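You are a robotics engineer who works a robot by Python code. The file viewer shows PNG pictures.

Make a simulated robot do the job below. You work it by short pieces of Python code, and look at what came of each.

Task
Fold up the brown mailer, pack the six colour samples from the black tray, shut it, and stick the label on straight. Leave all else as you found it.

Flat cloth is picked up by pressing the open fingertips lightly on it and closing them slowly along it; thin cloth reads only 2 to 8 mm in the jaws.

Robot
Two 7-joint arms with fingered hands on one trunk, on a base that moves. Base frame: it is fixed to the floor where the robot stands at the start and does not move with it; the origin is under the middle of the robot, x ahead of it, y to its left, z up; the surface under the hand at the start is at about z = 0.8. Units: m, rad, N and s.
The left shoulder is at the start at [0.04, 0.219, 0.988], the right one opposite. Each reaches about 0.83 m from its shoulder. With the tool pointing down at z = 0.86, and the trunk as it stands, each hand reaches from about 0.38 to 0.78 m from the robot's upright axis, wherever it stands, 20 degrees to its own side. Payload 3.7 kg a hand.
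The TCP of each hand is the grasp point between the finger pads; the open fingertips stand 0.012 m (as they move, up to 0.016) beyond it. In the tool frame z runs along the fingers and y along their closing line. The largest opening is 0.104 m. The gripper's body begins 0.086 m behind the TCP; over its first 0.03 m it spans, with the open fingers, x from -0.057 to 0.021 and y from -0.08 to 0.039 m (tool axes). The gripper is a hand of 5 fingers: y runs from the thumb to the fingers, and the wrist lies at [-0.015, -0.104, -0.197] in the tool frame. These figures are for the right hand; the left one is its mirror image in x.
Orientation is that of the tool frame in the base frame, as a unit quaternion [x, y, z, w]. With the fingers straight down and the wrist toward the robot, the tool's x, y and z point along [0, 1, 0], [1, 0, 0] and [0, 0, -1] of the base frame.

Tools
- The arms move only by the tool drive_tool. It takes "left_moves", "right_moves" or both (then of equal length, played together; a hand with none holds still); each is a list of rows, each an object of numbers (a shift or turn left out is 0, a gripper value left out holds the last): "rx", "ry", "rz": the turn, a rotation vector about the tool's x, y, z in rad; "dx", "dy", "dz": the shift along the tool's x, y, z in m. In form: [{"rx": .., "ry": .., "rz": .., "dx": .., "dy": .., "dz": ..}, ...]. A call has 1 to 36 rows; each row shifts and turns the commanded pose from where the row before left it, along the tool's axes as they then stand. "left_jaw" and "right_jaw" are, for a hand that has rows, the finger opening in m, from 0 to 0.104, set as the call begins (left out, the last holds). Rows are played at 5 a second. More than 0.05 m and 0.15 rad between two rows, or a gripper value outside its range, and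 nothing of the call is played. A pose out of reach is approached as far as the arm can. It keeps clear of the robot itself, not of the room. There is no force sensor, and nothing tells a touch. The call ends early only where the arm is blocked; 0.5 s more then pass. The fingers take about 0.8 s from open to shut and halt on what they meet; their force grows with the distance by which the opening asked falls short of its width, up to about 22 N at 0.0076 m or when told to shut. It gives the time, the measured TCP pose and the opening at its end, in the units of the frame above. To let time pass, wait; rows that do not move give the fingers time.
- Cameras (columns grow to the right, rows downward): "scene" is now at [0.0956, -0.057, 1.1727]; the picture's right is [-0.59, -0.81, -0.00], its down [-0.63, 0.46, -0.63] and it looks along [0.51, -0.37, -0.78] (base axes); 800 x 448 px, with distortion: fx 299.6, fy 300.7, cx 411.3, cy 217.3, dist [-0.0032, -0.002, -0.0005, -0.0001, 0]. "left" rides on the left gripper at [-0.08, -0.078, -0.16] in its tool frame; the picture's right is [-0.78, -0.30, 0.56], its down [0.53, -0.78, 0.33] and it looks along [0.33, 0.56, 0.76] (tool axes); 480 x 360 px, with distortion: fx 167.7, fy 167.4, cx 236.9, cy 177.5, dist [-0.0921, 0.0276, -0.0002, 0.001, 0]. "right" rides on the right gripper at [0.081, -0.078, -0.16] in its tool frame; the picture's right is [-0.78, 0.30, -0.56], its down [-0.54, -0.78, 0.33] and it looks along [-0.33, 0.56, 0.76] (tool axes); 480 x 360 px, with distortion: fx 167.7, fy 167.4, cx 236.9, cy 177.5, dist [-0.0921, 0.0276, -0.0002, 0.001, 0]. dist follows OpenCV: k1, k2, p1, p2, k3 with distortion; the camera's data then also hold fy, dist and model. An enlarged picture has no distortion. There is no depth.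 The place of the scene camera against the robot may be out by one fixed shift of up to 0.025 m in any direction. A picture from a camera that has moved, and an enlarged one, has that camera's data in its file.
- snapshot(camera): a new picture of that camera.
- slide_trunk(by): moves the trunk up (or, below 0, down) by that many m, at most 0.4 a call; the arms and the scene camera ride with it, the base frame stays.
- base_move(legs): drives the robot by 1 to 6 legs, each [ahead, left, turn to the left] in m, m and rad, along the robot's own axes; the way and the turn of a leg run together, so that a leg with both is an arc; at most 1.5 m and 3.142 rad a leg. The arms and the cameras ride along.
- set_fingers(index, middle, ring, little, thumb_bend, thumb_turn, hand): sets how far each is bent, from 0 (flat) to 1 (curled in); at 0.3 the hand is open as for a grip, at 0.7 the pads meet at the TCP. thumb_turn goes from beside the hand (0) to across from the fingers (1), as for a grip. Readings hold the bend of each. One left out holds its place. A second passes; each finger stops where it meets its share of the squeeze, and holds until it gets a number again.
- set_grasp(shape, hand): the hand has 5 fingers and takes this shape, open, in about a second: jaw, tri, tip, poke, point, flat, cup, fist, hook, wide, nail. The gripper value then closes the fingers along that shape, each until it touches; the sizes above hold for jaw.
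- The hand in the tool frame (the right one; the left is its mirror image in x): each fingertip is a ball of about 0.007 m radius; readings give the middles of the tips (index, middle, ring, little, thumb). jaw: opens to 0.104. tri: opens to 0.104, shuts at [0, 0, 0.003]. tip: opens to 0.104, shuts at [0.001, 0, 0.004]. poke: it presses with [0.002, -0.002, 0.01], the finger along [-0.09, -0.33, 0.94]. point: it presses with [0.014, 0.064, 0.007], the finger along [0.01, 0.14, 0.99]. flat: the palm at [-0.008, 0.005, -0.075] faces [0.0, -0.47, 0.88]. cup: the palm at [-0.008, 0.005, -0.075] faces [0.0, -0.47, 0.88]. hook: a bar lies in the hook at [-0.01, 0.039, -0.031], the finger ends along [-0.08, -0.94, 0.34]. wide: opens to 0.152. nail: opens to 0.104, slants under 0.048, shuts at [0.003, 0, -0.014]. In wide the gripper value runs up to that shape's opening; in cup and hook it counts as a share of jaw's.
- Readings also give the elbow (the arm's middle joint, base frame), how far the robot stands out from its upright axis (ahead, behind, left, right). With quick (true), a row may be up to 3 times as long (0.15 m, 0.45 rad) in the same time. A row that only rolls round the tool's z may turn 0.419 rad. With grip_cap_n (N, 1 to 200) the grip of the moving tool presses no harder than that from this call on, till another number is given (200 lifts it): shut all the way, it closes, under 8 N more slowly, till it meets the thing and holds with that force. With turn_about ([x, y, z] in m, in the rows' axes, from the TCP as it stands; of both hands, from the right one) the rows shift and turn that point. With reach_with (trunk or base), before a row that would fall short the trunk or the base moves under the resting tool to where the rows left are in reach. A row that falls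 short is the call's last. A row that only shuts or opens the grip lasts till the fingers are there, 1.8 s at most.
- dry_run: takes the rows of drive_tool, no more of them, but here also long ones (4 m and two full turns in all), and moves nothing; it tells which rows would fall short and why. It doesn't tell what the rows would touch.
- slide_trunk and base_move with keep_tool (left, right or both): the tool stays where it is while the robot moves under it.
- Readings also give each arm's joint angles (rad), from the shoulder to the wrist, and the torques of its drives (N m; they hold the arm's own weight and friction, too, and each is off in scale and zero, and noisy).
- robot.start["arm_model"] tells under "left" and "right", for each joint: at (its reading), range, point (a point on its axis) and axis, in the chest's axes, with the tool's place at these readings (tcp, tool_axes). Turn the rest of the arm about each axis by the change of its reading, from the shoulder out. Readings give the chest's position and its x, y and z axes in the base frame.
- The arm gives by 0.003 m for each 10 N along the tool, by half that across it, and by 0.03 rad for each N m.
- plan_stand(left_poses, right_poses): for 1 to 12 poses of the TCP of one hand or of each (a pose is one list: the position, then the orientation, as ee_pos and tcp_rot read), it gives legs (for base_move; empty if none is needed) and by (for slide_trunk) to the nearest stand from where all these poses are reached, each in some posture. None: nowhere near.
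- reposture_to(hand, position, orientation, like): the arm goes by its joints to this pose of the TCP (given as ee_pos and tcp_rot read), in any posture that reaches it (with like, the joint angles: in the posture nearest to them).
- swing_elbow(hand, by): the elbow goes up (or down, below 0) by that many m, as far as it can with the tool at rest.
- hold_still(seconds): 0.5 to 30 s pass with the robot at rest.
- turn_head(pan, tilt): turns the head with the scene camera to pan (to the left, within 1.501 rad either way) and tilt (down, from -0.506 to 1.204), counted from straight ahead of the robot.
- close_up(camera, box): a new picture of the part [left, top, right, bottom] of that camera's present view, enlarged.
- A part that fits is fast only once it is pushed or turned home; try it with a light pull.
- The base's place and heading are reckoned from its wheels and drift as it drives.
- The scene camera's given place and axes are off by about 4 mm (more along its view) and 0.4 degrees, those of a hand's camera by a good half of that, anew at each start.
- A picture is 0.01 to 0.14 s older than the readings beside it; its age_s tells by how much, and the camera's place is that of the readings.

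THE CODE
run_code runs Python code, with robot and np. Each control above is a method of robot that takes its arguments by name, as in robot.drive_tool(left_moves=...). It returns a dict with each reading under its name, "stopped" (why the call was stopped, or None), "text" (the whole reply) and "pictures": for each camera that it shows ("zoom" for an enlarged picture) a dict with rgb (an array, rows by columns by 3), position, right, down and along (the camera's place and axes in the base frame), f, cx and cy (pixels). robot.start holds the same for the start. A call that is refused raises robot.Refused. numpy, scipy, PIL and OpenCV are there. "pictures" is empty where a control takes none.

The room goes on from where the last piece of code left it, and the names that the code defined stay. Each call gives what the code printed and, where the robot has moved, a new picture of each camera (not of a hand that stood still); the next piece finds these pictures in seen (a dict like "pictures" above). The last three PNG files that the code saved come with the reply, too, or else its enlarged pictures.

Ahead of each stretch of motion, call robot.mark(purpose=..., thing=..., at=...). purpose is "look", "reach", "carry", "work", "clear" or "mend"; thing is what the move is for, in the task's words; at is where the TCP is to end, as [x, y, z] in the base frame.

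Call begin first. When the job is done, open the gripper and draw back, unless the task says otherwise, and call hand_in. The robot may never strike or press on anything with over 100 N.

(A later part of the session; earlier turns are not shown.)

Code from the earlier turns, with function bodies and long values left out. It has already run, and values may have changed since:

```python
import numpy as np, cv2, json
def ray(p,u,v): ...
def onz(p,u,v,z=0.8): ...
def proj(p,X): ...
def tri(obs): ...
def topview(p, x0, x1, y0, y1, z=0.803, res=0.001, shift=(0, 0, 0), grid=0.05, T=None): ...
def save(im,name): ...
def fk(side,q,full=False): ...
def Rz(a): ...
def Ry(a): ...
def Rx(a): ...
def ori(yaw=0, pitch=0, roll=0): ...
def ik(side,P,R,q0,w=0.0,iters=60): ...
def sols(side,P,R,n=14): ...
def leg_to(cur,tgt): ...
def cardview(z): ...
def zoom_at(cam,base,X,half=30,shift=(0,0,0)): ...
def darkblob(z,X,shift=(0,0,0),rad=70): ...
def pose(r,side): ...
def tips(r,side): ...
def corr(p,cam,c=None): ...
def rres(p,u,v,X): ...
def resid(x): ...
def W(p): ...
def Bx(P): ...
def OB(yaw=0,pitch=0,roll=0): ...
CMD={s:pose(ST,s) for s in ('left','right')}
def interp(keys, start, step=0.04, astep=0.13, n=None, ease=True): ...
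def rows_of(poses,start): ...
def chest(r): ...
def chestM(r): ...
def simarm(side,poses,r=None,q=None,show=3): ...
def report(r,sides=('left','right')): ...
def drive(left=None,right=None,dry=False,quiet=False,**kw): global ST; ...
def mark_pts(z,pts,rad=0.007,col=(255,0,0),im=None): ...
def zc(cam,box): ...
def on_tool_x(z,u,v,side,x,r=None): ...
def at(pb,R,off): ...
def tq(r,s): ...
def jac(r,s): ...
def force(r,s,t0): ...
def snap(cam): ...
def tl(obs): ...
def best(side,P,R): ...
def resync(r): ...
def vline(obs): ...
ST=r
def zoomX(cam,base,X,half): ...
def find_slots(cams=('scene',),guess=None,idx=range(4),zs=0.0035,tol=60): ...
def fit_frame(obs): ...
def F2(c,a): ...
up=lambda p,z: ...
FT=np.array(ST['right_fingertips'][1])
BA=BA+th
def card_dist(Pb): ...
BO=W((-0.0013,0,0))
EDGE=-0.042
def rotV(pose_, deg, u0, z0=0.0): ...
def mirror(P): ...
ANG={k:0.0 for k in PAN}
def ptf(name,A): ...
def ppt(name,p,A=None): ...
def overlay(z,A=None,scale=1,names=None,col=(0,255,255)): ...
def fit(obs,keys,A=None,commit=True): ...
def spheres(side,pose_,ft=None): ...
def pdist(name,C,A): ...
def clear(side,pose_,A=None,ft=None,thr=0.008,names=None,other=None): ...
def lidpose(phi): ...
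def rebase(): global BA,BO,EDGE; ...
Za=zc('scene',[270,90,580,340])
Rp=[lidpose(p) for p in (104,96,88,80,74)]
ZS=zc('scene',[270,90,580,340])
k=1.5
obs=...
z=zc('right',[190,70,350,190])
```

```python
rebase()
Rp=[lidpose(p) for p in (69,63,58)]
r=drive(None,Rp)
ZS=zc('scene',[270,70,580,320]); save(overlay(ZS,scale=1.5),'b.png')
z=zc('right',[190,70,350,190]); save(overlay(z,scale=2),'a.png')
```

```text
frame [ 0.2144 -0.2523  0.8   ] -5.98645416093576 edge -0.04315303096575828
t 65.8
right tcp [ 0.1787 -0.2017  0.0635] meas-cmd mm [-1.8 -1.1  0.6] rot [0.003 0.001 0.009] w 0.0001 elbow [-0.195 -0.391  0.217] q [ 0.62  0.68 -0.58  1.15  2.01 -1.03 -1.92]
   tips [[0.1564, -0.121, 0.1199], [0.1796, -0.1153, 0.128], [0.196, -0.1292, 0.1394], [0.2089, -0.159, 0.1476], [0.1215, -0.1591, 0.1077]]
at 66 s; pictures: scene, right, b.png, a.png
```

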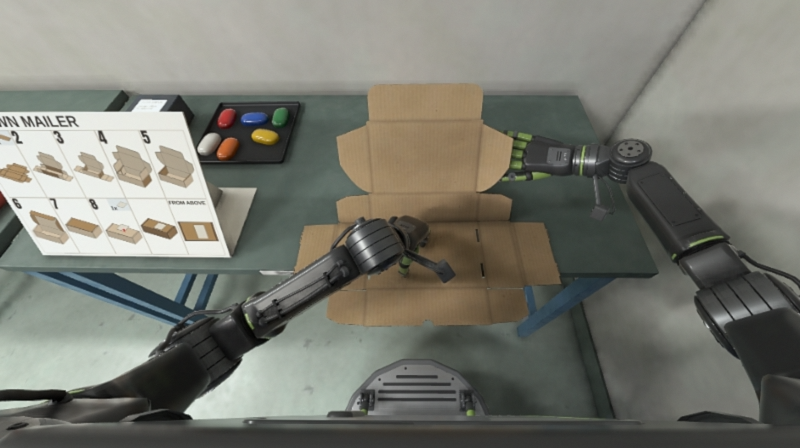

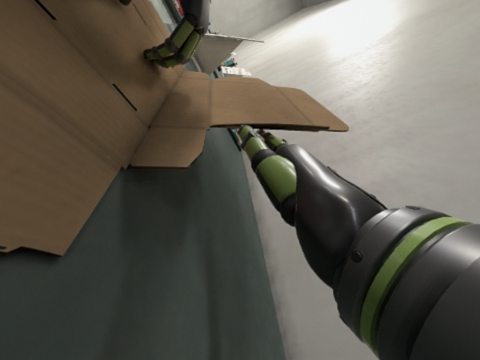

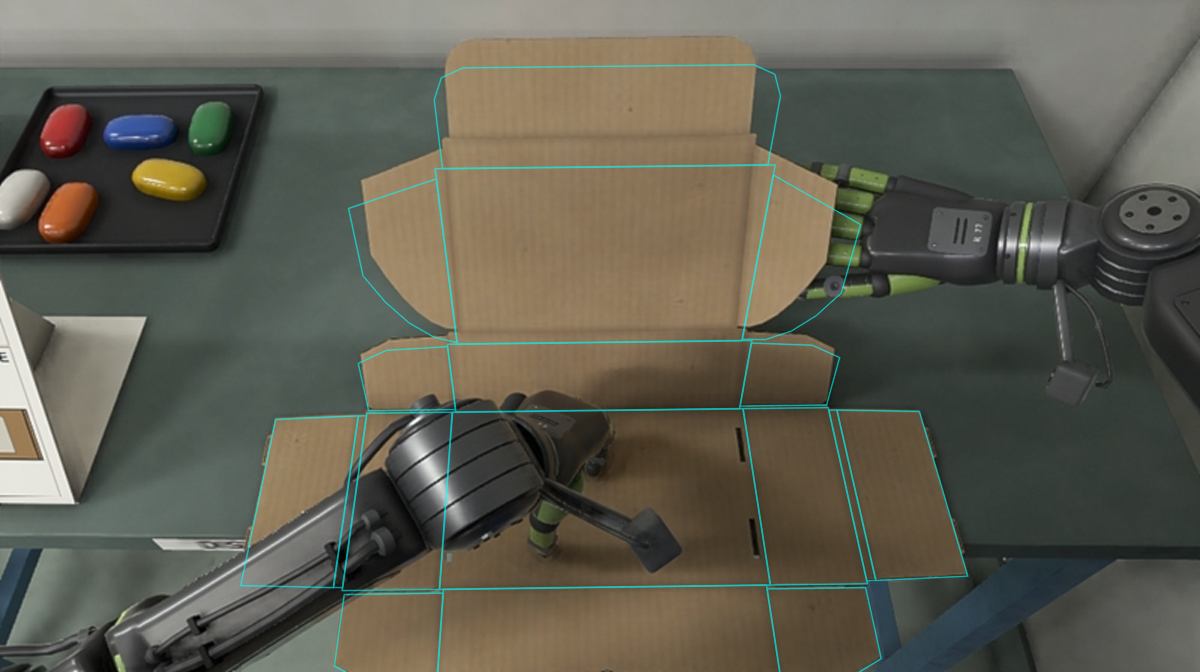

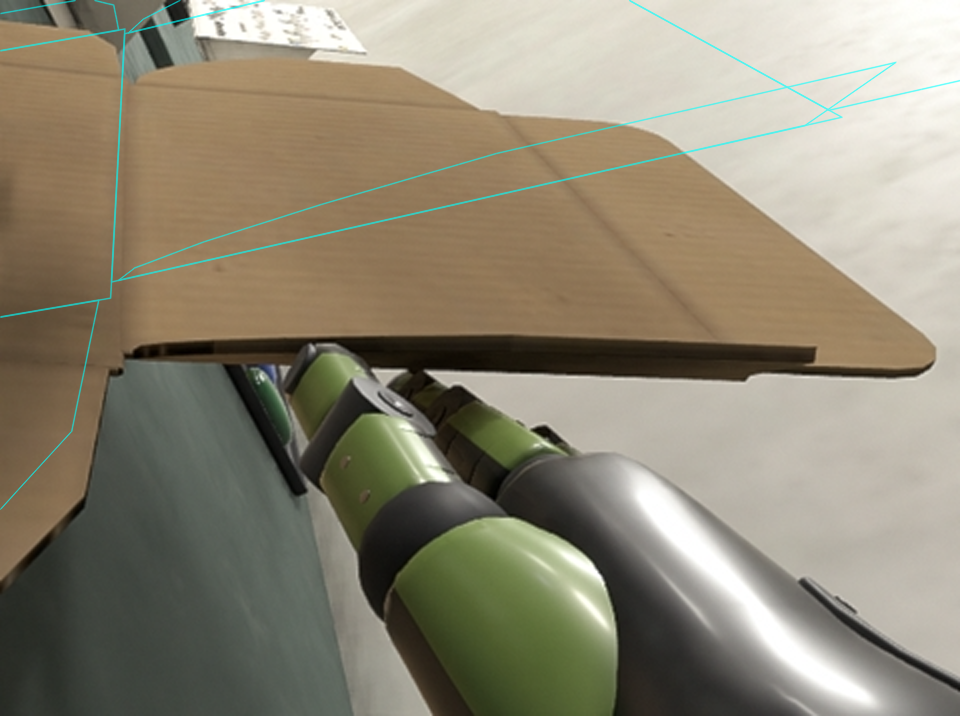

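```python
k=1.5
obs=[(ZS,443/k,138/k,'lid',(.3065,.115)),(ZS,756/k,134/k,'lid',(.3065,-.115)),(ZS,362/k,181/k,'DL',(.277,.179)),(ZS,837/k,184/k,'DR',(.277,-.179)),(ZS,362/k,355/k,'BL',(.134,.198)),(ZS,833/k,349/k,'BR',(.134,-.198)),
(z,815/2,348/2,'DR',(.277,-.179)),(z,124/2,358/2,'lid',(.1525,-.115)),(z,498/2,112/2,'lid',(.3065,.115)),(z,748/2,378/2,'lid',(.3065,-.115))]
fit(obs,['B','lid','DR'])
print(clear('right',pose(ST,'right'),thr=0.02)); print(ST['right_fingertips'])
k=1.2
A=fit([(Za,260/k,220/k,'DL',(.277,.179)),(Za,706/k,258/k,'DR',(.277,-.179)),(Za,640/k,209/k,'lid',(.3065,-.115)),(Za,337/k,210/k,'lid',(.3065,.115)),(Za,283/k,270/k,'BL',(.134,.198)),(Za,678/k,268/k,'BR',(.134,-.198))],['B','lid','DR'],A=dict(ANG,B=104,DR=40),commit=False)
z2=zc('right',[235,135,315,185]); save(cv2.resize(z2['rgb'],None,fx=2,fy=2),'a.png'); save(cv2.resize(Za['rgb'][120:300,480:700],None,fx=4,fy=4),'b.png')
```

```text
{'B': 59.5, 'lid': 0.9, 'DR': 32.7} res mm [1.7 1.9 0.4 2.3 1.1 1.  0.9 0.7 0.7 1.1]
{'lid': ('tip0', 2), 'DR': ('tip4', 1)}
[[0.0121, 0.0969, -0.0255], [-0.0105, 0.1057, -0.0184], [-0.0328, 0.0981, -0.0246], [-0.054, 0.0748, -0.0359], [0.0397, 0.057, -0.047]]
{'B': 104.6, 'lid': 3.6, 'DR': 31.5} res mm [2.6 1.4 4.2 1.1 1.2 2. ]
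at 66 s; pictures: a.png, b.png
```

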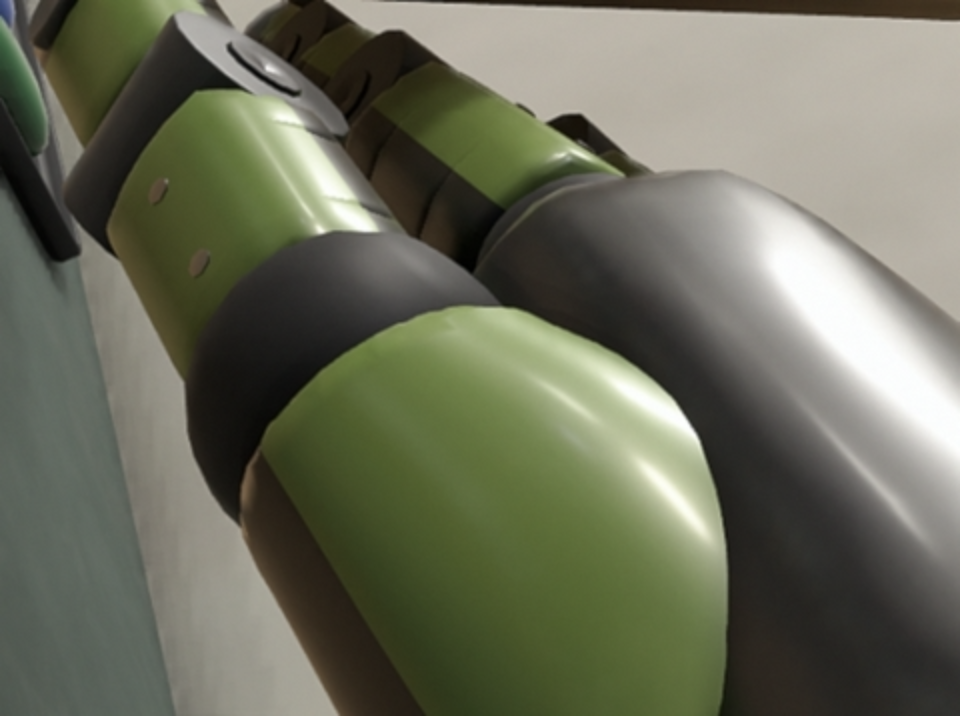

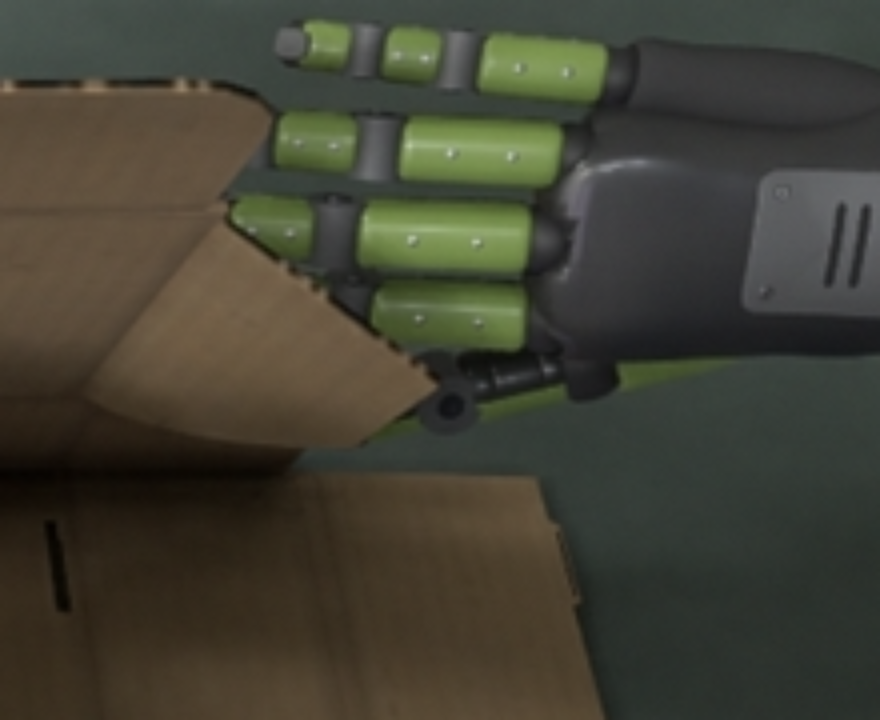

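```python
def lidpose(phi):
    r_=np.interp(phi,[8,60,160],[0.172,0.162,0.15]); v=np.interp(phi,[38,60,110],[-0.115,-0.115,-0.085]); pit=np.interp(phi,[32,110,150],[22,22,12]); yaw=np.interp(phi,[45,58,95,125,160],[72,77,103,108,100]); roll=np.interp(phi,[25,58,90,120,160],[8,27,30,12,-10])
    n=np.interp(phi,[32,58,90,130,160],[0.017,0.020,0.024,0.022,0.015]); a=np.radians(phi)
    p=np.array([0.079+r_*np.cos(a)+n*np.sin(a),v,0.002+r_*np.sin(a)-n*np.cos(a)])
    return at(p,Rz(BA)@Ry(-roll)@ori(yaw,pit),FT)
hold2=(W((0.012,0.246,0.009)),OB(-35,-1))
for phi in (58,70,85,100,115,130,140,150):
    A=dict(ANG,B=phi,lid=0,DR=25); print(phi,clear('right',lidpose(phi),A),clear('left',hold2,A,names=['B','BL','lid','tuck','DL'],thr=0.02))
Lp=interp([(W((-0.016,0.04,0.035)),OB(-24,-4)),(W((0.008,0.235,0.035)),OB(-35,-1)),(hold2[0]+[0,0,0.008],hold2[1])],CMD['left'])+[hold2]
Rp=[lidpose(p) for p in (62,71,80,89,98,107,116,125,133,141,147,150)]
simarm('left',Lp,show=4); simarm('right',Rp,show=3);
```

```text
58 {'lid': ('tip0', -1), 'DR': ('tip4', -7)} {'table': ('tip1', -2)}
70 {'lid': ('tip0', -3), 'DR': ('tip4', -9)} {'table': ('tip1', -2)}
85 {'lid': ('tip0', -4), 'DR': ('tip4', -6)} {'table': ('tip1', -2)}
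100 {'lid': ('tip0', -5), 'DR': ('tip4', -4)} {'BL': ('f1', 17), 'table': ('tip1', -2)}
115 {'lid': ('tip0', -4), 'DR': ('tip4', -2)} {'BL': ('f1', 16), 'table': ('tip1', -2)}
130 {'lid': ('tip0', -1), 'DR': ('tip4', 7)} {'BL': ('f0', 10), 'table': ('tip1', -2)}
140 {'lid': ('tip0', 1)} {'BL': ('f0', 11), 'table': ('tip1', -2)}
150 {'lid': ('tip0', 3)} {'BL': ('f0', 11), 'table': ('tip1', -2)}
left 0 err 0.0000 marg 0.47 elbow [-0.22   0.335  0.14 ] card 0.278 [ 0.39  0.36 -0.95  2.04  0.21 -1.48  0.65]
left 4 err 0.0000 marg 0.36 elbow [-0.259  0.458  0.201] card 0.244 [ 0.31  0.81 -0.74  2.15  0.57 -1.17  0.42]
left 8 err 0.0001 marg 0.50 elbow [-0.286  0.502  0.246] card 0.161 [ 0.24  1.02 -0.69  2.01  0.81 -0.86  0.18]
right 0 err 0.0002 marg 0.86 elbow [-0.195 -0.393  0.222] card 0.630 [ 0.63  0.69 -0.59  1.16  2.   -1.05 -1.91]
right 3 err 0.0000 marg 0.76 elbow [-0.187 -0.411  0.249] card 0.611 [ 0.73  0.76 -0.67  1.32  1.94 -1.25 -1.9 ]
right 6 err 0.0000 marg 0.61 elbow [-0.196 -0.423  0.256] card 0.597 [ 0.73  0.82 -0.76  1.45  1.96 -1.39 -1.68]
right 9 err 0.0000 marg 0.66 elbow [-0.23  -0.444  0.258] card 0.606 [ 0.62  0.92 -0.82  1.62  1.94 -1.35 -1.47]
right 11 err 0.0001 marg 0.68 elbow [-0.24  -0.449  0.257] card 0.610 [ 0.58  0.95 -0.84  1.66  1.92 -1.33 -1.4 ]
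at 66 s; pictures: none, as the robot has not moved
```

```python
robot.mark(purpose='reach',thing='left flap of the brown mailer',at=hold2[0].tolist())
drive(Lp,None,quiet=True)
robot.mark(purpose='work',thing='back wall of the brown mailer',at=Rp[-1][0].tolist())
r=drive(None,Rp+[Rp[-1]]*3)
Za=zc('scene',[270,110,580,360]); save(overlay(Za,dict(ANG,B=150),scale=1.5),'a.png')
Rb=[lidpose(p) for p in (146,137,128,119,110,101,92,84,78)]
robot.mark(purpose='clear',thing='back wall of the brown mailer',at=Rb[-1][0].tolist())
r=drive(None,Rb)
ANG.update(B=85); ZS=zc('scene',[270,90,580,340]); save(overlay(ZS,scale=1.5),'b.png')
```

```text
t 71.6
right tcp [-0.037  -0.1848  0.0507] meas-cmd mm [-0.3 -0.5  0.4] rot [ 0.001  0.002 -0.001] w 0.0001 elbow [-0.236 -0.449  0.259] q [ 0.58  0.95 -0.84  1.66  1.93 -1.32 -1.4 ]
   tips [[-0.064, -0.1005, 0.0973], [-0.0446, -0.0853, 0.0915], [-0.0207, -0.0891, 0.0941], [0.0058, -0.1092, 0.0981], [-0.0822, -0.1481, 0.1121]]
t 73.9
right tcp [ 0.1548 -0.1947  0.0985] meas-cmd mm [1.  0.  0.6] rot [-0.002 -0.     0.002] w 0.0001 elbow [-0.191 -0.408  0.237] q [ 0.7   0.74 -0.64  1.26  1.96 -1.18 -1.9 ]
   tips [[0.1155, -0.1156, 0.1437], [0.1349, -0.1034, 0.1522], [0.1532, -0.1123, 0.1656], [0.1714, -0.1376, 0.1777], [0.087, -0.1598, 0.135]]
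at 74 s; pictures: scene, right, left, a.png, b.png
```

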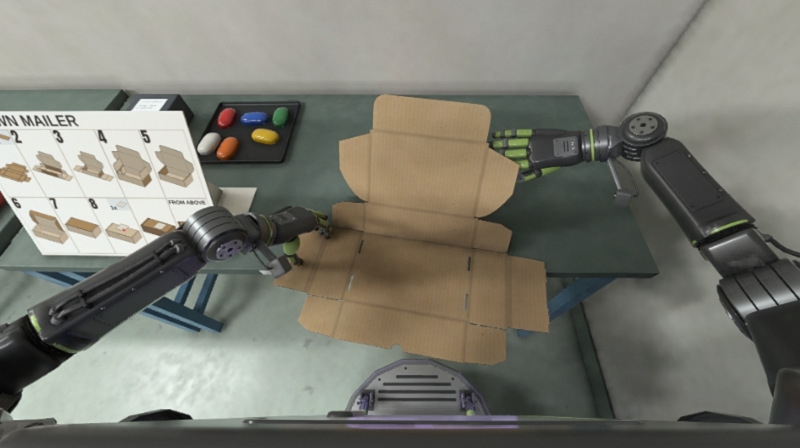

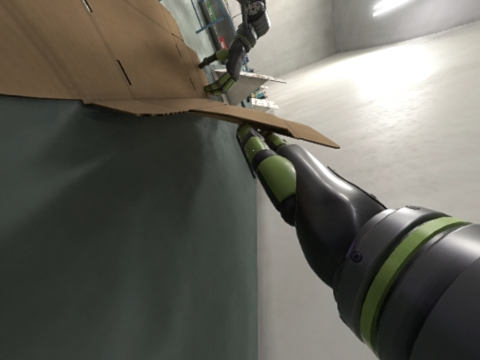

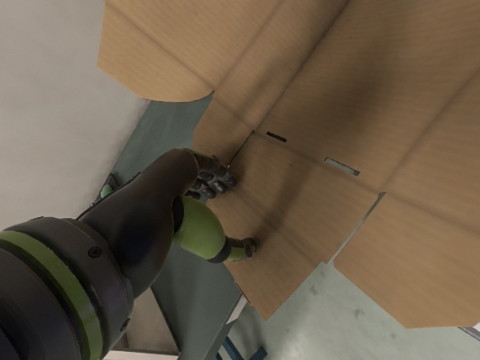

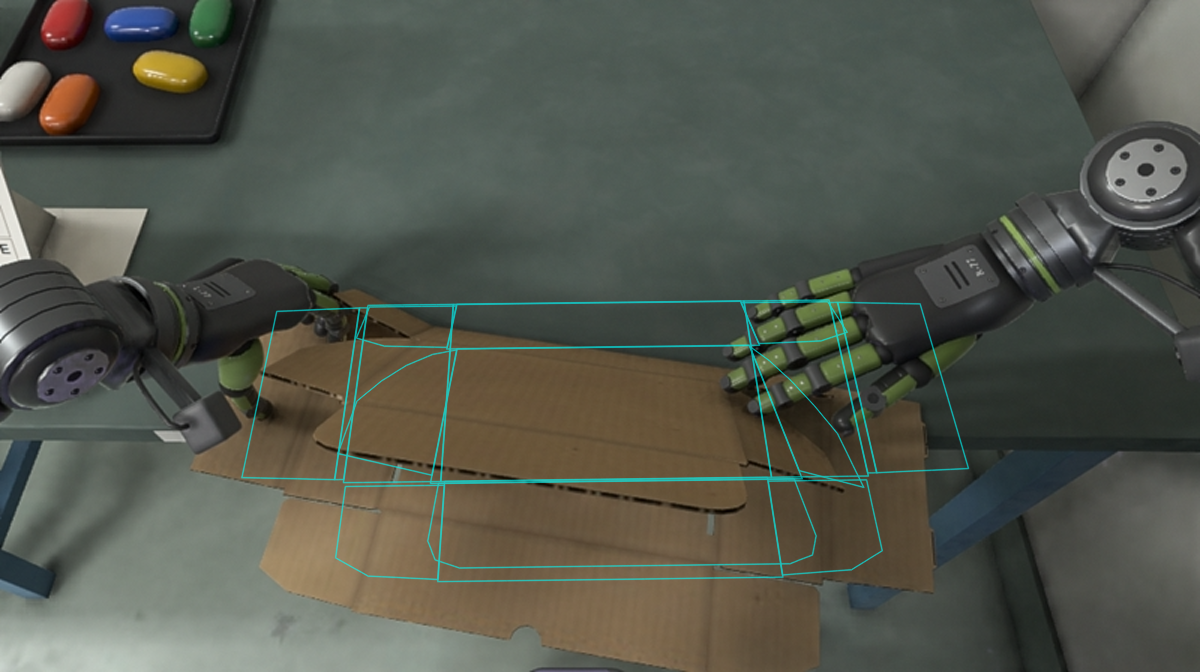

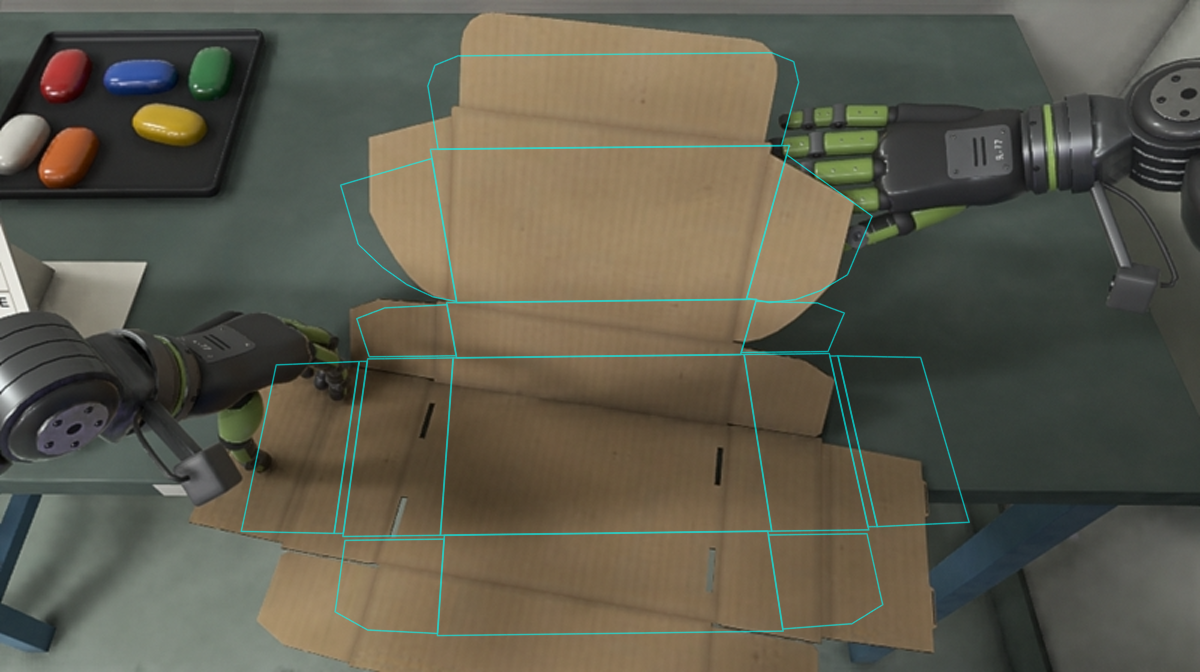

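```python
k=1.5
obs=[(ZS,719/k,467/k,'base',(.0419,-.1194)),(ZS,711/k,570/k,'base',(-.0419,-.1194)),(ZS,427/k,420/k,'base',(.0419,.1194)),(ZS,399/k,516/k,'base',(-.0419,.1194)),(ZS,933/k,652/k,'IR',(-.074,-.278)),(ZS,921/k,461/k,'IR',(.074,-.278)),(ZS,190/k,522/k,'IL',(-.074,.278)),
(ZS,453/k,107/k,'lid',(.3065,.115)),(ZS,772/k,144/k,'lid',(.3065,-.115)),(ZS,369/k,137/k,'DL',(.277,.179)),(ZS,853/k,202/k,'DR',(.277,-.179)),(ZS,350/k,310/k,'BL',(.134,.198)),(ZS,832/k,378/k,'BR',(.134,-.198))]
fit(obs,['x','y','yaw','B','lid','DR'])
print(clear('right',pose(ST,'right'),thr=0.03)); report(ST)
A=fit([(Za,746/k,463/k,'lid',(.3065,-.115)),(Za,262/k,373/k,'DL',(.277,.179)),(Za,843/k,491/k,'DR',(.277,-.179)),(Za,737/k,510/k,'tuck',(.372,-.098)),(Za,322/k,444/k,'tuck',(.372,.098))],['B','lid','DR'],A=dict(ANG,B=125),commit=False)
z=zc('right',[170,70,350,190]); save(overlay(z,scale=2),'a.png')
```

```text
{'x': -0.0449, 'y': 0.033, 'yaw': -10.5, 'B': 55.0, 'lid': 2.3, 'DR': 13.8} res mm [1.  0.8 0.6 0.5 0.4 0.8 1.6 0.6 1.1 0.9 0.8 1.2 1.3]
{'lid': ('tip0', 2), 'tuck': ('f2', 22), 'DR': ('tip4', 1)}
left tcp [0.0139 0.2445 0.0142] meas-cmd mm [ 1.9 -1.5  5.2] rot [-0.014 -0.019 -0.002] w 0.0635 elbow [-0.286  0.509  0.25 ] q [ 0.24  1.04 -0.69  2.04  0.81 -0.84  0.2 ]
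   tips [[0.0414, 0.217, 0.0106], [0.0523, 0.2312, 0.0101], [0.0618, 0.2455, 0.0145], [0.0712, 0.2558, 0.0264], [-0.0187, 0.2674, 0.0109]]
right tcp [ 0.1548 -0.1947  0.0985] meas-cmd mm [1.  0.  0.6] rot [-0.002 -0.     0.002] w 0.0001 elbow [-0.191 -0.408  0.237] q [ 0.7   0.74 -0.64  1.26  1.96 -1.18 -1.9 ]
   tips [[0.1155, -0.1156, 0.1437], [0.1349, -0.1034, 0.1522], [0.1532, -0.1123, 0.1656], [0.1714, -0.1376, 0.1777], [0.087, -0.1598, 0.135]]
{'B': 129.6, 'lid': 1.1, 'DR': 14.7} res mm [1.5 1.6 1.1 5.1 1.4]
at 74 s; pictures: a.png
```

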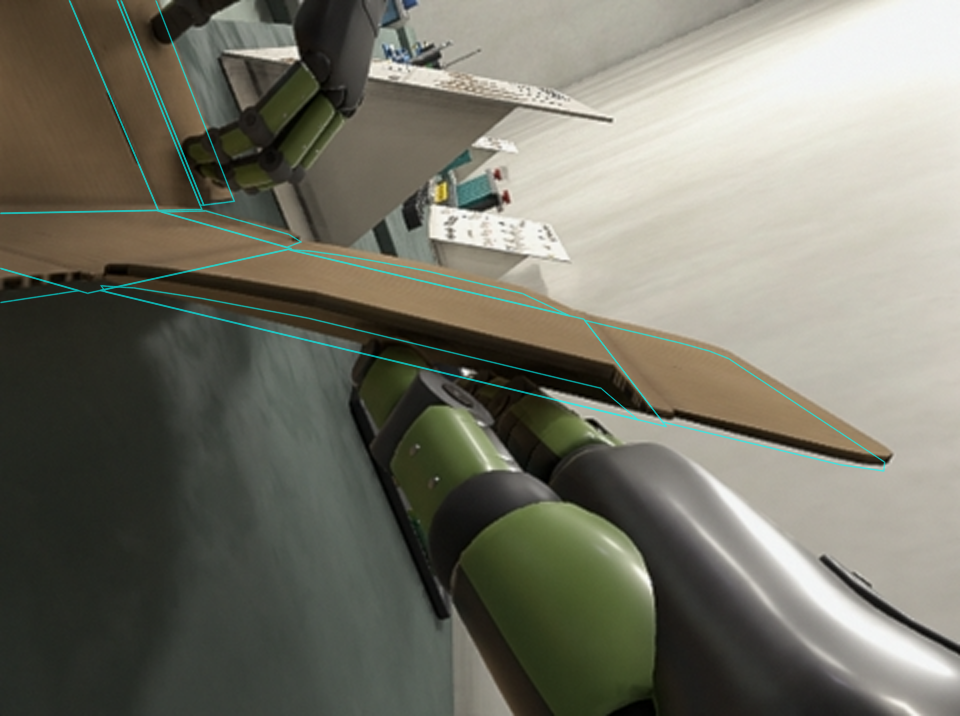

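```python
RO=OB(75,18)
Rp=interp([at((0.165,-0.115,0.085),Rz(BA)@Ry(-15)@ori(80,20),FT),at((0.17,-0.17,0.06),RO,FT),at((0.12,-0.27,0.06),RO,FT)],CMD['right'],step=0.022)
for p in Rp: print(clear('right',p,dict(ANG,B=20,DR=5),names=['BR','OR','IR']),end=' ')
robot.mark(purpose='clear',thing='back wall of the brown mailer',at=Rp[-1][0].tolist())
r=drive(None,Rp)
ZS=zc('scene',[270,90,580,380]); save(overlay(ZS,dict(ANG,B=35),scale=1.5),'b.png')
```

```text
{} {} {} {} {} {} {} {} {} {} {} {} {} t 77.4
right tcp [ 0.0844 -0.3569  0.0095] meas-cmd mm [-0.1  1.1  1.3] rot [-0.003  0.002 -0.002] w 0.0001 elbow [-0.208 -0.429  0.252] q [ 0.66  0.85 -0.66  0.82  2.04 -1.4  -1.78]
   tips [[0.0956, -0.273, 0.0614], [0.1194, -0.268, 0.0593], [0.1385, -0.2826, 0.0629], [0.1523, -0.3129, 0.0665], [0.0554, -0.3072, 0.0714]]
at 77 s; pictures: scene, right, b.png
```

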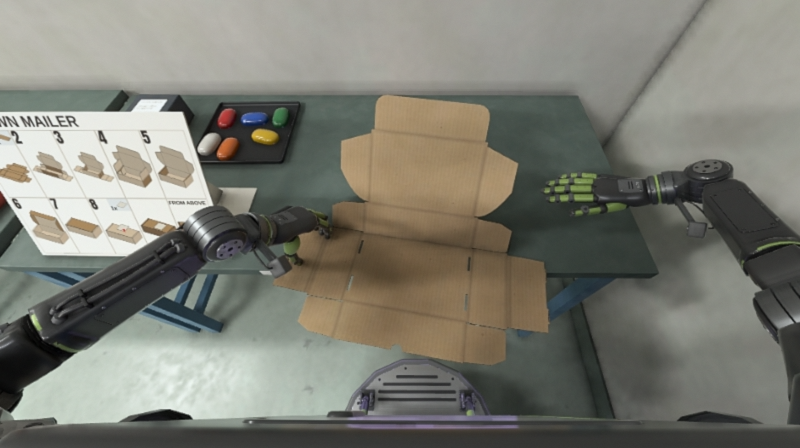

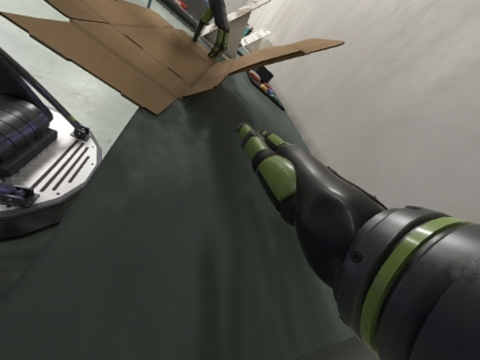

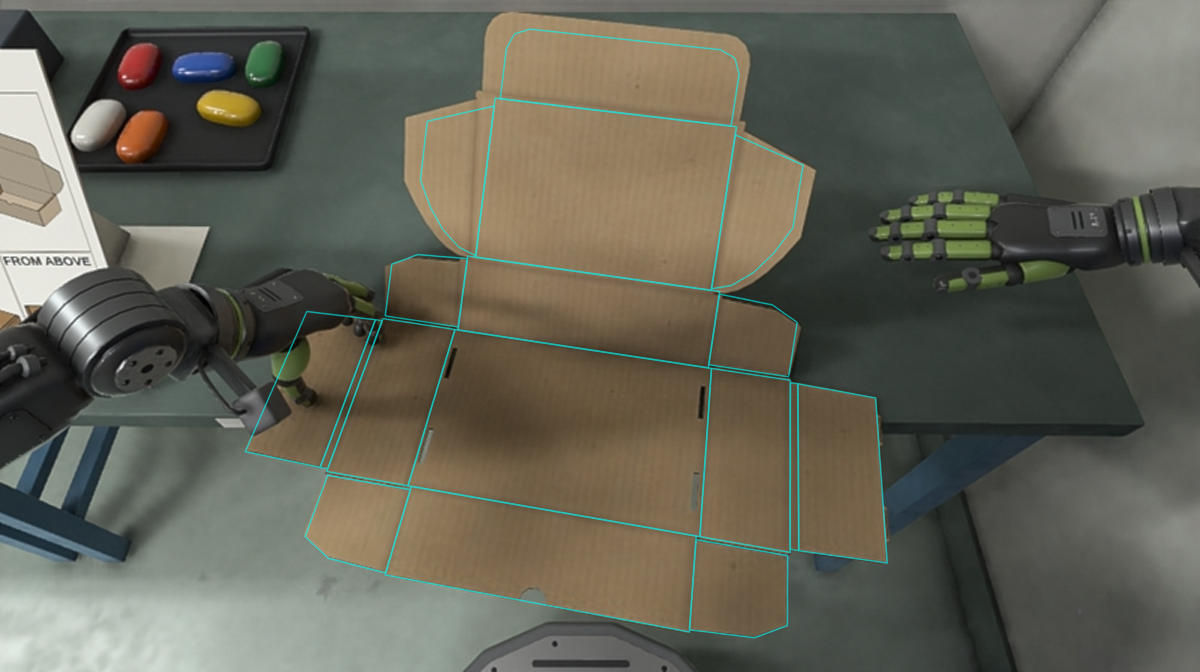

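```python
k=1.5
def lidobs(ZS): return [(ZS,477/k,92/k,'lid',(.3065,.115)),(ZS,744/k,122/k,'lid',(.3065,-.115)),(ZS,405/k,117/k,'DL',(.277,.179)),(ZS,815/k,172/k,'DR',(.277,-.179)),(ZS,385/k,266/k,'BL',(.134,.198)),(ZS,801/k,325/k,'BR',(.134,-.198))]
Z0=ZS
z=zc('right',[150,10,370,150]); 
fit(lidobs(ZS),['B','lid','DR'])
r=robot.hold_still(seconds=4); ST=r
z2=zc('right',[150,10,370,150])
save(np.hstack([overlay(z,scale=1.6),overlay(z2,scale=1.6)]),'a.png')
```

```text
{'B': 52.3, 'lid': 1.4, 'DR': 18.5} res mm [0.3 1.4 1.1 0.1 0.2 1. ]
at 81 s; pictures: scene, a.png
```

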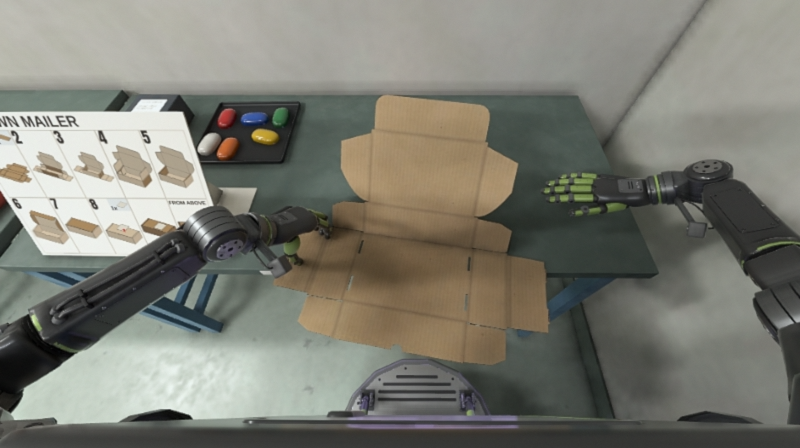

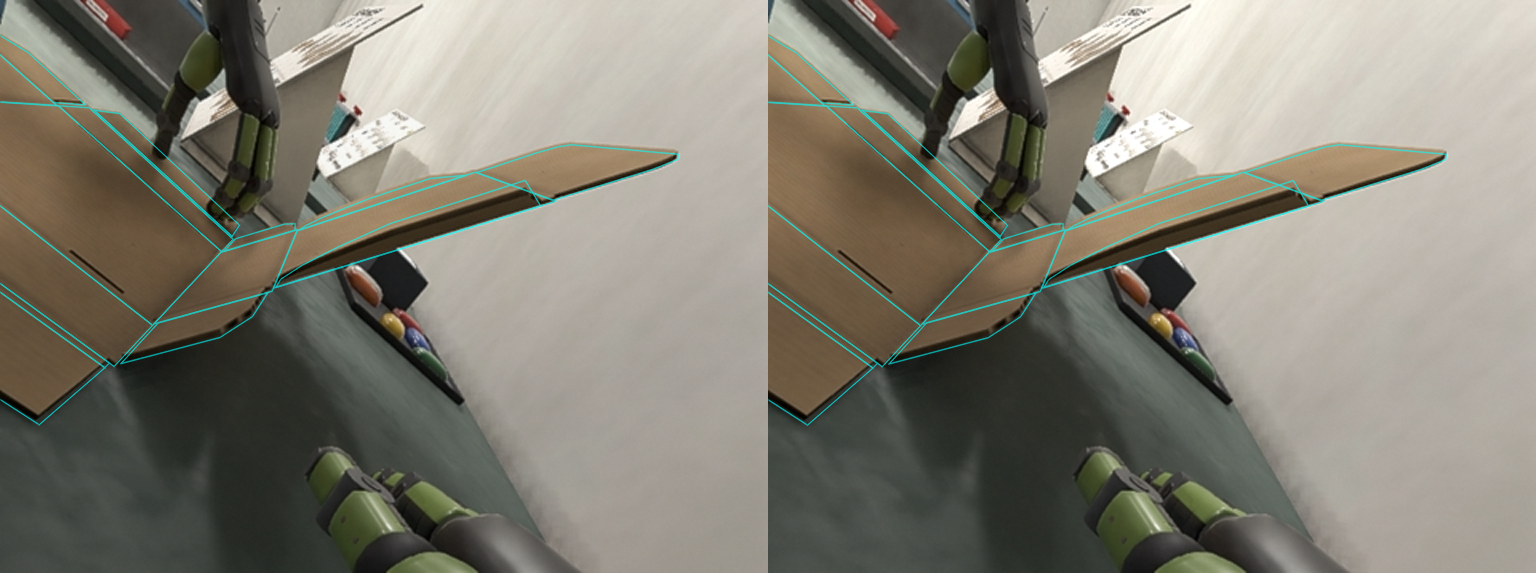

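```python
piv=np.array([0.022,0.243,0])
def swung(deg):
    t=piv+Rz(deg)@(np.array([ANG['x'],ANG['y'],0])-piv); return dict(ANG,x=t[0],y=t[1],yaw=ANG['yaw']+deg)
print(swung(10.2))
def pushpose(deg,du=0,z=0.0105):
    A=swung(deg); p=ppt('base',(0.0755+du,-0.07),A); p[2]=z
    return at(p,OB(30+A['yaw'],-18),FT)
for d in (0,5,10.2):
    print(clear('right',pushpose(d),swung(d),thr=0.012))
Rp=interp([at((0.04,-0.2,0.075),OB(50,0),FT),pushpose(0,-0.012,0.03),pushpose(0,-0.008,0.012)],CMD['right'])
print([clear('right',p) for p in Rp])
Rq=[pushpose(d) for d in (0,1.2,3,5,7,8.8,10.2)]
simarm('right',Rp+Rq,show=3);
```

```text
{'base': 0.0, 'F': 0.0, 'B': np.float64(52.267733474840384), 'lid': np.float64(1.380119425384417), 'tuck': 0.0, 'FL': 0.0, 'BL': 0.0, 'DL': 0.0, 'OL': 0.0, 'TL': 0.0, 'IL': 0.0, 'FR': 0.0, 'BR': 0.0, 'DR': np.float64(18.487938765214917), 'OR': 0.0, 'TR': 0.0, 'IR': 0.0, 'x': np.float64(-0.006691149962542522), 'y': np.float64(0.024515655312495416), 'yaw': np.float64(-0.31398442494644385), 'tilt': 0, 'z': 0}
{'base': ('tip1', -1), 'B': ('tip2', -1), 'table': ('tip1', 2)}
{'base': ('tip1', -1), 'B': ('tip2', -1), 'table': ('tip1', 2)}
{'base': ('tip1', -1), 'B': ('tip2', -1), 'table': ('tip1', 2)}
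[{}, {}, {}, {}, {}, {'BR': ('tip1', 2)}, {'BR': ('tip2', 0)}, {'BR': ('tip2', 6)}, {}, {}, {'base': ('tip1', 0), 'B': ('tip2', 7), 'table': ('tip1', 3)}]
right 0 err 0.0001 marg 0.73 elbow [-0.24  -0.448  0.255] card 0.771 [ 0.55  0.93 -0.64  1.04  2.06 -1.28 -1.65]
right 3 err 0.0000 marg 0.60 elbow [-0.321 -0.505  0.34 ] card 0.711 [ 0.28  1.35 -0.73  1.91  1.69 -0.66 -0.74]
right 6 err 0.0000 marg 0.23 elbow [-0.294 -0.478  0.278] card 0.614 [ 0.34  1.12 -0.82  2.29  0.81 -1.06  0.37]
right 9 err 0.0001 marg 0.21 elbow [-0.23  -0.362  0.173] card 0.509 [ 0.44  0.59 -1.    2.3   0.47 -1.72  0.84]
right 12 err 0.0002 marg 0.30 elbow [-0.23  -0.364  0.174] card 0.507 [ 0.44  0.59 -1.    2.21  0.48 -1.63  0.79]
right 15 err 0.0000 marg 0.40 elbow [-0.215 -0.368  0.186] card 0.511 [ 0.51  0.61 -0.98  2.11  0.58 -1.55  0.63]
right 17 err 0.0002 marg 0.47 elbow [-0.206 -0.368  0.192] card 0.513 [ 0.55  0.61 -0.97  2.05  0.64 -1.51  0.54]
at 81 s; pictures: none, as the robot has not moved
```

```python
Rp=interp([at((0.0,-0.22,0.09),OB(50,0),FT),pushpose(0,-0.016,0.035),pushpose(0,-0.008,0.012)],CMD['right'])
print([clear('right',p) for p in Rp])
robot.mark(purpose='mend',thing='brown mailer',at=Rq[-1][0].tolist())
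h2=(hold2[0]+[0,0,0.002],hold2[1])
r=drive([hold2]*(len(Rp)-1)+[h2],Rp+Rq)
ANG.update(swung(10.2)); ZS=zc('scene',[270,90,580,340]); save(overlay(ZS,scale=1.5),'b.png')
```

```text
[{}, {}, {}, {}, {}, {}, {}, {}, {}, {}, {}, {'base': ('tip1', 0), 'B': ('tip2', 7), 'table': ('tip1', 3)}]
t 85.8
left tcp [0.0132 0.2455 0.0148] meas-cmd mm [ 1.2 -0.5  3.8] rot [-0.013 -0.021 -0.004] w 0.0635 elbow [-0.287  0.507  0.248] q [ 0.24  1.04 -0.69  2.04  0.81 -0.83  0.19]
   tips [[0.0424, 0.2189, 0.0112], [0.0522, 0.2318, 0.0109], [0.0611, 0.2464, 0.0152], [0.0705, 0.2567, 0.0271], [-0.0207, 0.2698, 0.0117]]
right tcp [-0.0297 -0.0867  0.0241] meas-cmd mm [0.2 2.1 0.2] rot [-0.003 -0.005 -0.002] w 0.0001 elbow [-0.212 -0.362  0.18 ] q [ 0.52  0.58 -0.93  2.05  0.61 -1.55  0.52]
   tips [[0.0502, -0.0279, 0.0184], [0.0679, -0.0434, 0.0093], [0.0743, -0.0654, 0.0176], [0.0684, -0.093, 0.0356], [0.0099, -0.0169, 0.0507]]
at 86 s; pictures: scene, right, b.png
```

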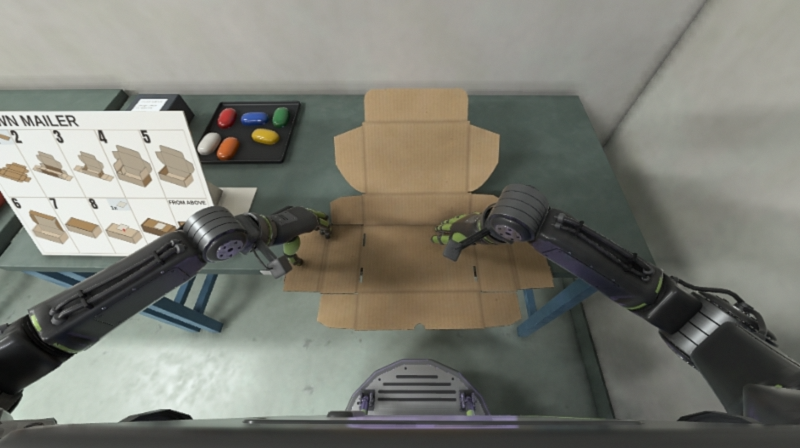

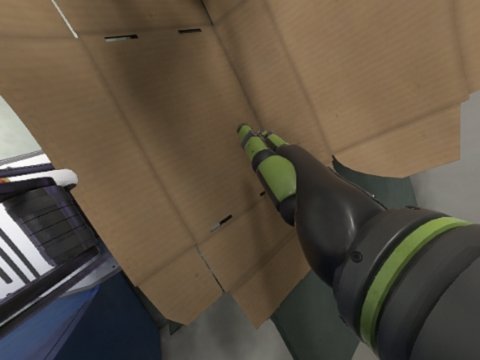

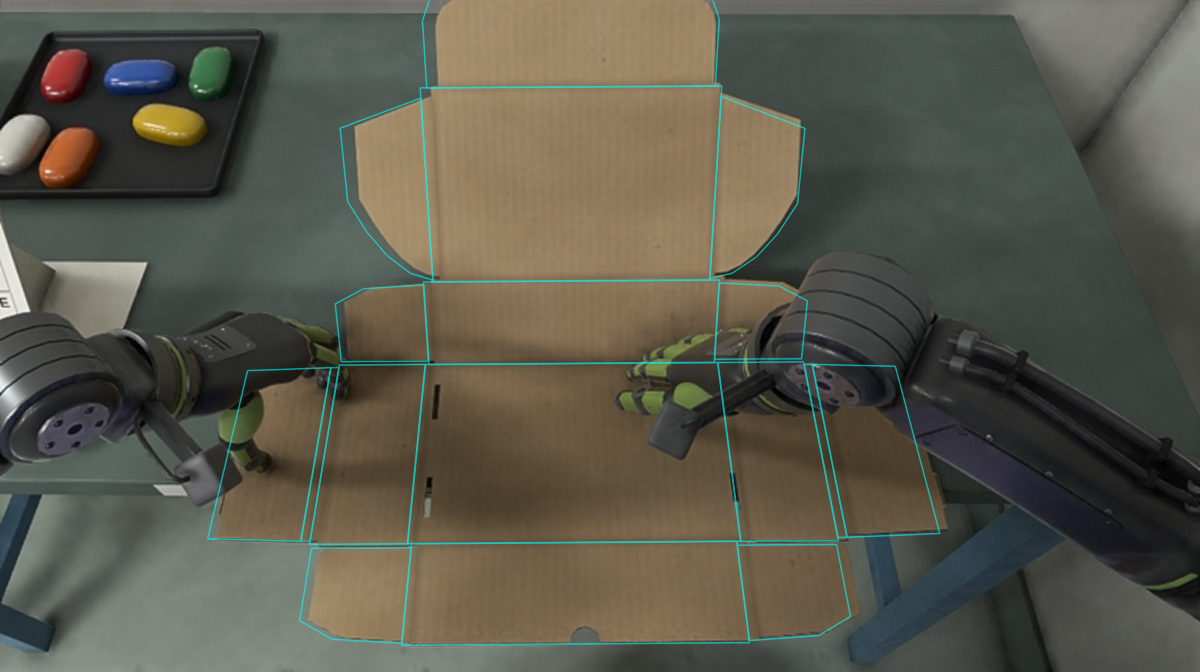

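```python
k=1.5
obs=[(ZS,436/k,402/k,'base',(.0419,.1194)),(ZS,428.5/k,497/k,'base',(-.0419,.1194)),(ZS,947/k,529/k,'IR',(-.074,-.278)),(ZS,216/k,537/k,'IL',(-.074,.278)),(ZS,409/k,642/k,'F',(-.1525,.123)),(ZS,755/k,638/k,'F',(-.1525,-.123)),
(ZS,356/k,126/k,'DL',(.277,.179)),(ZS,800/k,120/k,'DR',(.277,-.179)),(ZS,431/k,88/k,'lid',(.3065,.115)),(ZS,720/k,86/k,'lid',(.3065,-.115))]
fit(obs,['x','y','yaw','B','DR']); rebase()
def lidpose(phi):
    r_=np.interp(phi,[40,120,170],[0.162,0.155,0.135]); v=-0.085; pit=np.interp(phi,[32,110,150,170],[24,22,12,10]); yaw=np.interp(phi,[40,58,95,125,160],[72,78,103,108,100]); roll=np.interp(phi,[25,58,90,120,160],[8,27,30,12,-8])
    n=np.interp(phi,[32,58,90,130,160],[0.020,0.022,0.027,0.023,0.015]); a=np.radians(phi)
    p=np.array([0.079+r_*np.cos(a)+n*np.sin(a),v,0.002+r_*np.sin(a)-n*np.cos(a)])
    return at(p,Rz(BA)@Ry(-roll)@ori(yaw,pit),FT)
hold2=(W((0.014,0.252,0.002)),OB(-22,-1))
Lp=interp([(W((0.018,0.232,0.028)),OB(-33,-1)),(W((0.014,0.252,0.028)),OB(-22,-1))],CMD['left'],n=5)+[(hold2[0]+[0,0,z],hold2[1]) for z in (0.016,0.008,0.003,0)]
e=lidpose(40); 
Rp=interp([at((0.05,-0.09,0.05),OB(35,-12),FT),at((0.07,-0.22,0.085),OB(60,12),FT),at((0.15,-0.235,0.085),OB(68,18),FT),(e[0]+Rz(BA)@np.array([-0.012,-0.10,-0.005]),e[1]),e],CMD['right'])
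print([clear('right',p) for p in Rp])
ftL=[[-0.006,0.049,0.0035],[0.011,0.05,0.0036],[0.028,0.05,0],[0.042,0.05,-0.015],[0,-0.05,0.002]]
hs=(hold2[0]+[0,0,0.012],hold2[1])
for phi in (55,85,115,130,145,160,170):
    A=dict(ANG,B=phi,lid=0,DR=20); print(phi,clear('right',lidpose(phi),A),clear('left',hs,A,ft=ftL,names=['B','BL','lid','tuck','DL'],thr=0.025))
Rq=[lidpose(p) for p in (47,56,65,74,83,92,101,110,118,123,125)]
simarm('right',Rp+Rq,show=5);
```

```text
{'x': -0.0055, 'y': 0.0187, 'yaw': -0.1, 'B': 44.1, 'DR': 22.9} res mm [1.1 1.4 0.8 0.7 1.1 1.9 0.8 0.6 1.4 1.1]
frame [ 0.2109 -0.2331  0.8   ] -6.100294582990301 edge -0.037681106089154384
[{'table': ('tip1', 17)}, {}, {}, {}, {}, {}, {}, {}, {}, {}, {}, {}, {}, {'lid': ('f0', 6), 'DR': ('tip4', -2)}, {'lid': ('tip4', -3), 'DR': ('tip4', -9)}]
55 {'lid': ('f0', -8), 'DR': ('palm', -11)} {'table': ('tip1', 3)}
85 {'lid': ('f0', -3), 'DR': ('tip4', -5)} {'table': ('tip1', 3)}
115 {'lid': ('tip0', -2), 'DR': ('tip4', -5)} {'BL': ('f0', 22), 'table': ('tip1', 3)}
130 {'lid': ('tip0', 0), 'DR': ('tip4', 4)} {'BL': ('f0', 22), 'table': ('tip1', 3)}
145 {'lid': ('tip0', 1)} {'BL': ('tip0', 23), 'table': ('tip1', 3)}
160 {'lid': ('tip1', 5)} {'BL': ('tip0', 22), 'table': ('tip1', 3)}
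170 {'lid': ('tip1', 5)} {'BL': ('tip0', 22), 'table': ('tip1', 3)}
right 0 err 0.0000 marg 0.38 elbow [-0.218 -0.401  0.191] card 0.528 [ 0.49  0.67 -0.89  2.13  0.65 -1.5   0.48]
right 5 err 0.0000 marg 0.65 elbow [-0.311 -0.514  0.314] card 0.684 [ 0.24  1.26 -0.67  1.87  1.78 -0.65 -0.89]
right 10 err 0.0001 marg 0.83 elbow [-0.193 -0.417  0.223] card 0.695 [ 0.62  0.71 -0.58  0.96  2.04 -1.14 -1.79]
right 15 err 0.0000 marg 0.91 elbow [-0.174 -0.376  0.203] card 0.586 [ 0.64  0.56 -0.62  1.08  1.95 -0.96 -1.81]
right 20 err 0.0000 marg 0.77 elbow [-0.175 -0.421  0.245] card 0.579 [ 0.74  0.74 -0.7   1.38  1.9  -1.24 -1.83]
right 25 err 0.0000 marg 0.62 elbow [-0.195 -0.442  0.253] card 0.581 [ 0.7   0.83 -0.79  1.55  1.93 -1.39 -1.57]
at 86 s; pictures: none, as the robot has not moved
```

```python
e=lidpose(31)
Rp=interp([at((0.05,-0.09,0.05),OB(35,-12),FT),at((0.08,-0.22,0.08),OB(60,12),FT),at((0.16,-0.235,0.07),OB(66,18),FT),(e[0]+Rz(BA)@np.array([-0.015,-0.10,0.0]),e[1]),e],CMD['right'])
print([clear('right',p) for p in Rp])
Rq=[lidpose(p) for p in (38,47,56,65,74,83,92,101,110,118,123,125)]
robot.mark(purpose='reach',thing='lid and back wall of the brown mailer',at=e[0].tolist())
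r=drive(Lp,Rp,left_jaw=0.085)
Z1=zc('scene',[270,90,580,340]); save(overlay(Z1,dict(ANG,B=50),scale=1.2),'a.png')
robot.mark(purpose='work',thing='back wall of the brown mailer',at=Rq[-1][0].tolist())
r=drive(None,Rq)
ZS=zc('scene',[270,110,580,360]); save(overlay(ZS,dict(ANG,B=125),scale=1.5),'b.png')
```

```text
[{'table': ('tip1', 17)}, {}, {}, {}, {}, {}, {}, {}, {}, {}, {}, {}, {}, {}, {}]
t 90.0
left tcp [0.0151 0.252  0.0142] meas-cmd mm [ 1.1 -0.  12.2] rot [-0.011 -0.03  -0.005] w 0.0846 elbow [-0.301  0.493  0.253] q [ 0.12  1.06 -0.6   2.08  0.62 -0.86  0.48]
   tips [[0.0581, 0.2286, 0.0107], [0.0637, 0.2438, 0.0104], [0.0722, 0.2589, 0.0146], [0.0768, 0.2723, 0.0289], [-0.0314, 0.2704, 0.0101]]
right tcp [ 0.203  -0.1641  0.0011] meas-cmd mm [0.1 1.3 0.6] rot [-0.001 -0.001 -0.001] w 0.0001 elbow [-0.145 -0.346  0.206] q [ 0.72  0.45 -0.64  0.82  1.92 -1.03 -1.78]
   tips [[0.2033, -0.0871, 0.0638], [0.2277, -0.0824, 0.0676], [0.2453, -0.0985, 0.0733], [0.257, -0.1297, 0.0766], [0.1618, -0.1195, 0.0599]]
t 93.6
right tcp [ 0.0374 -0.1772  0.0932] meas-cmd mm [0.4 0.7 0.9] rot [-0.004  0.001 -0.004] w 0.0001 elbow [-0.194 -0.441  0.249] q [ 0.7   0.82 -0.77  1.55  1.91 -1.4  -1.55]
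   tips [[-0.0074, -0.1016, 0.1396], [0.0101, -0.0836, 0.1399], [0.0335, -0.0855, 0.1469], [0.0606, -0.1035, 0.155], [-0.0216, -0.1538, 0.1459]]
at 94 s; pictures: scene, right, left, a.png, b.png
```

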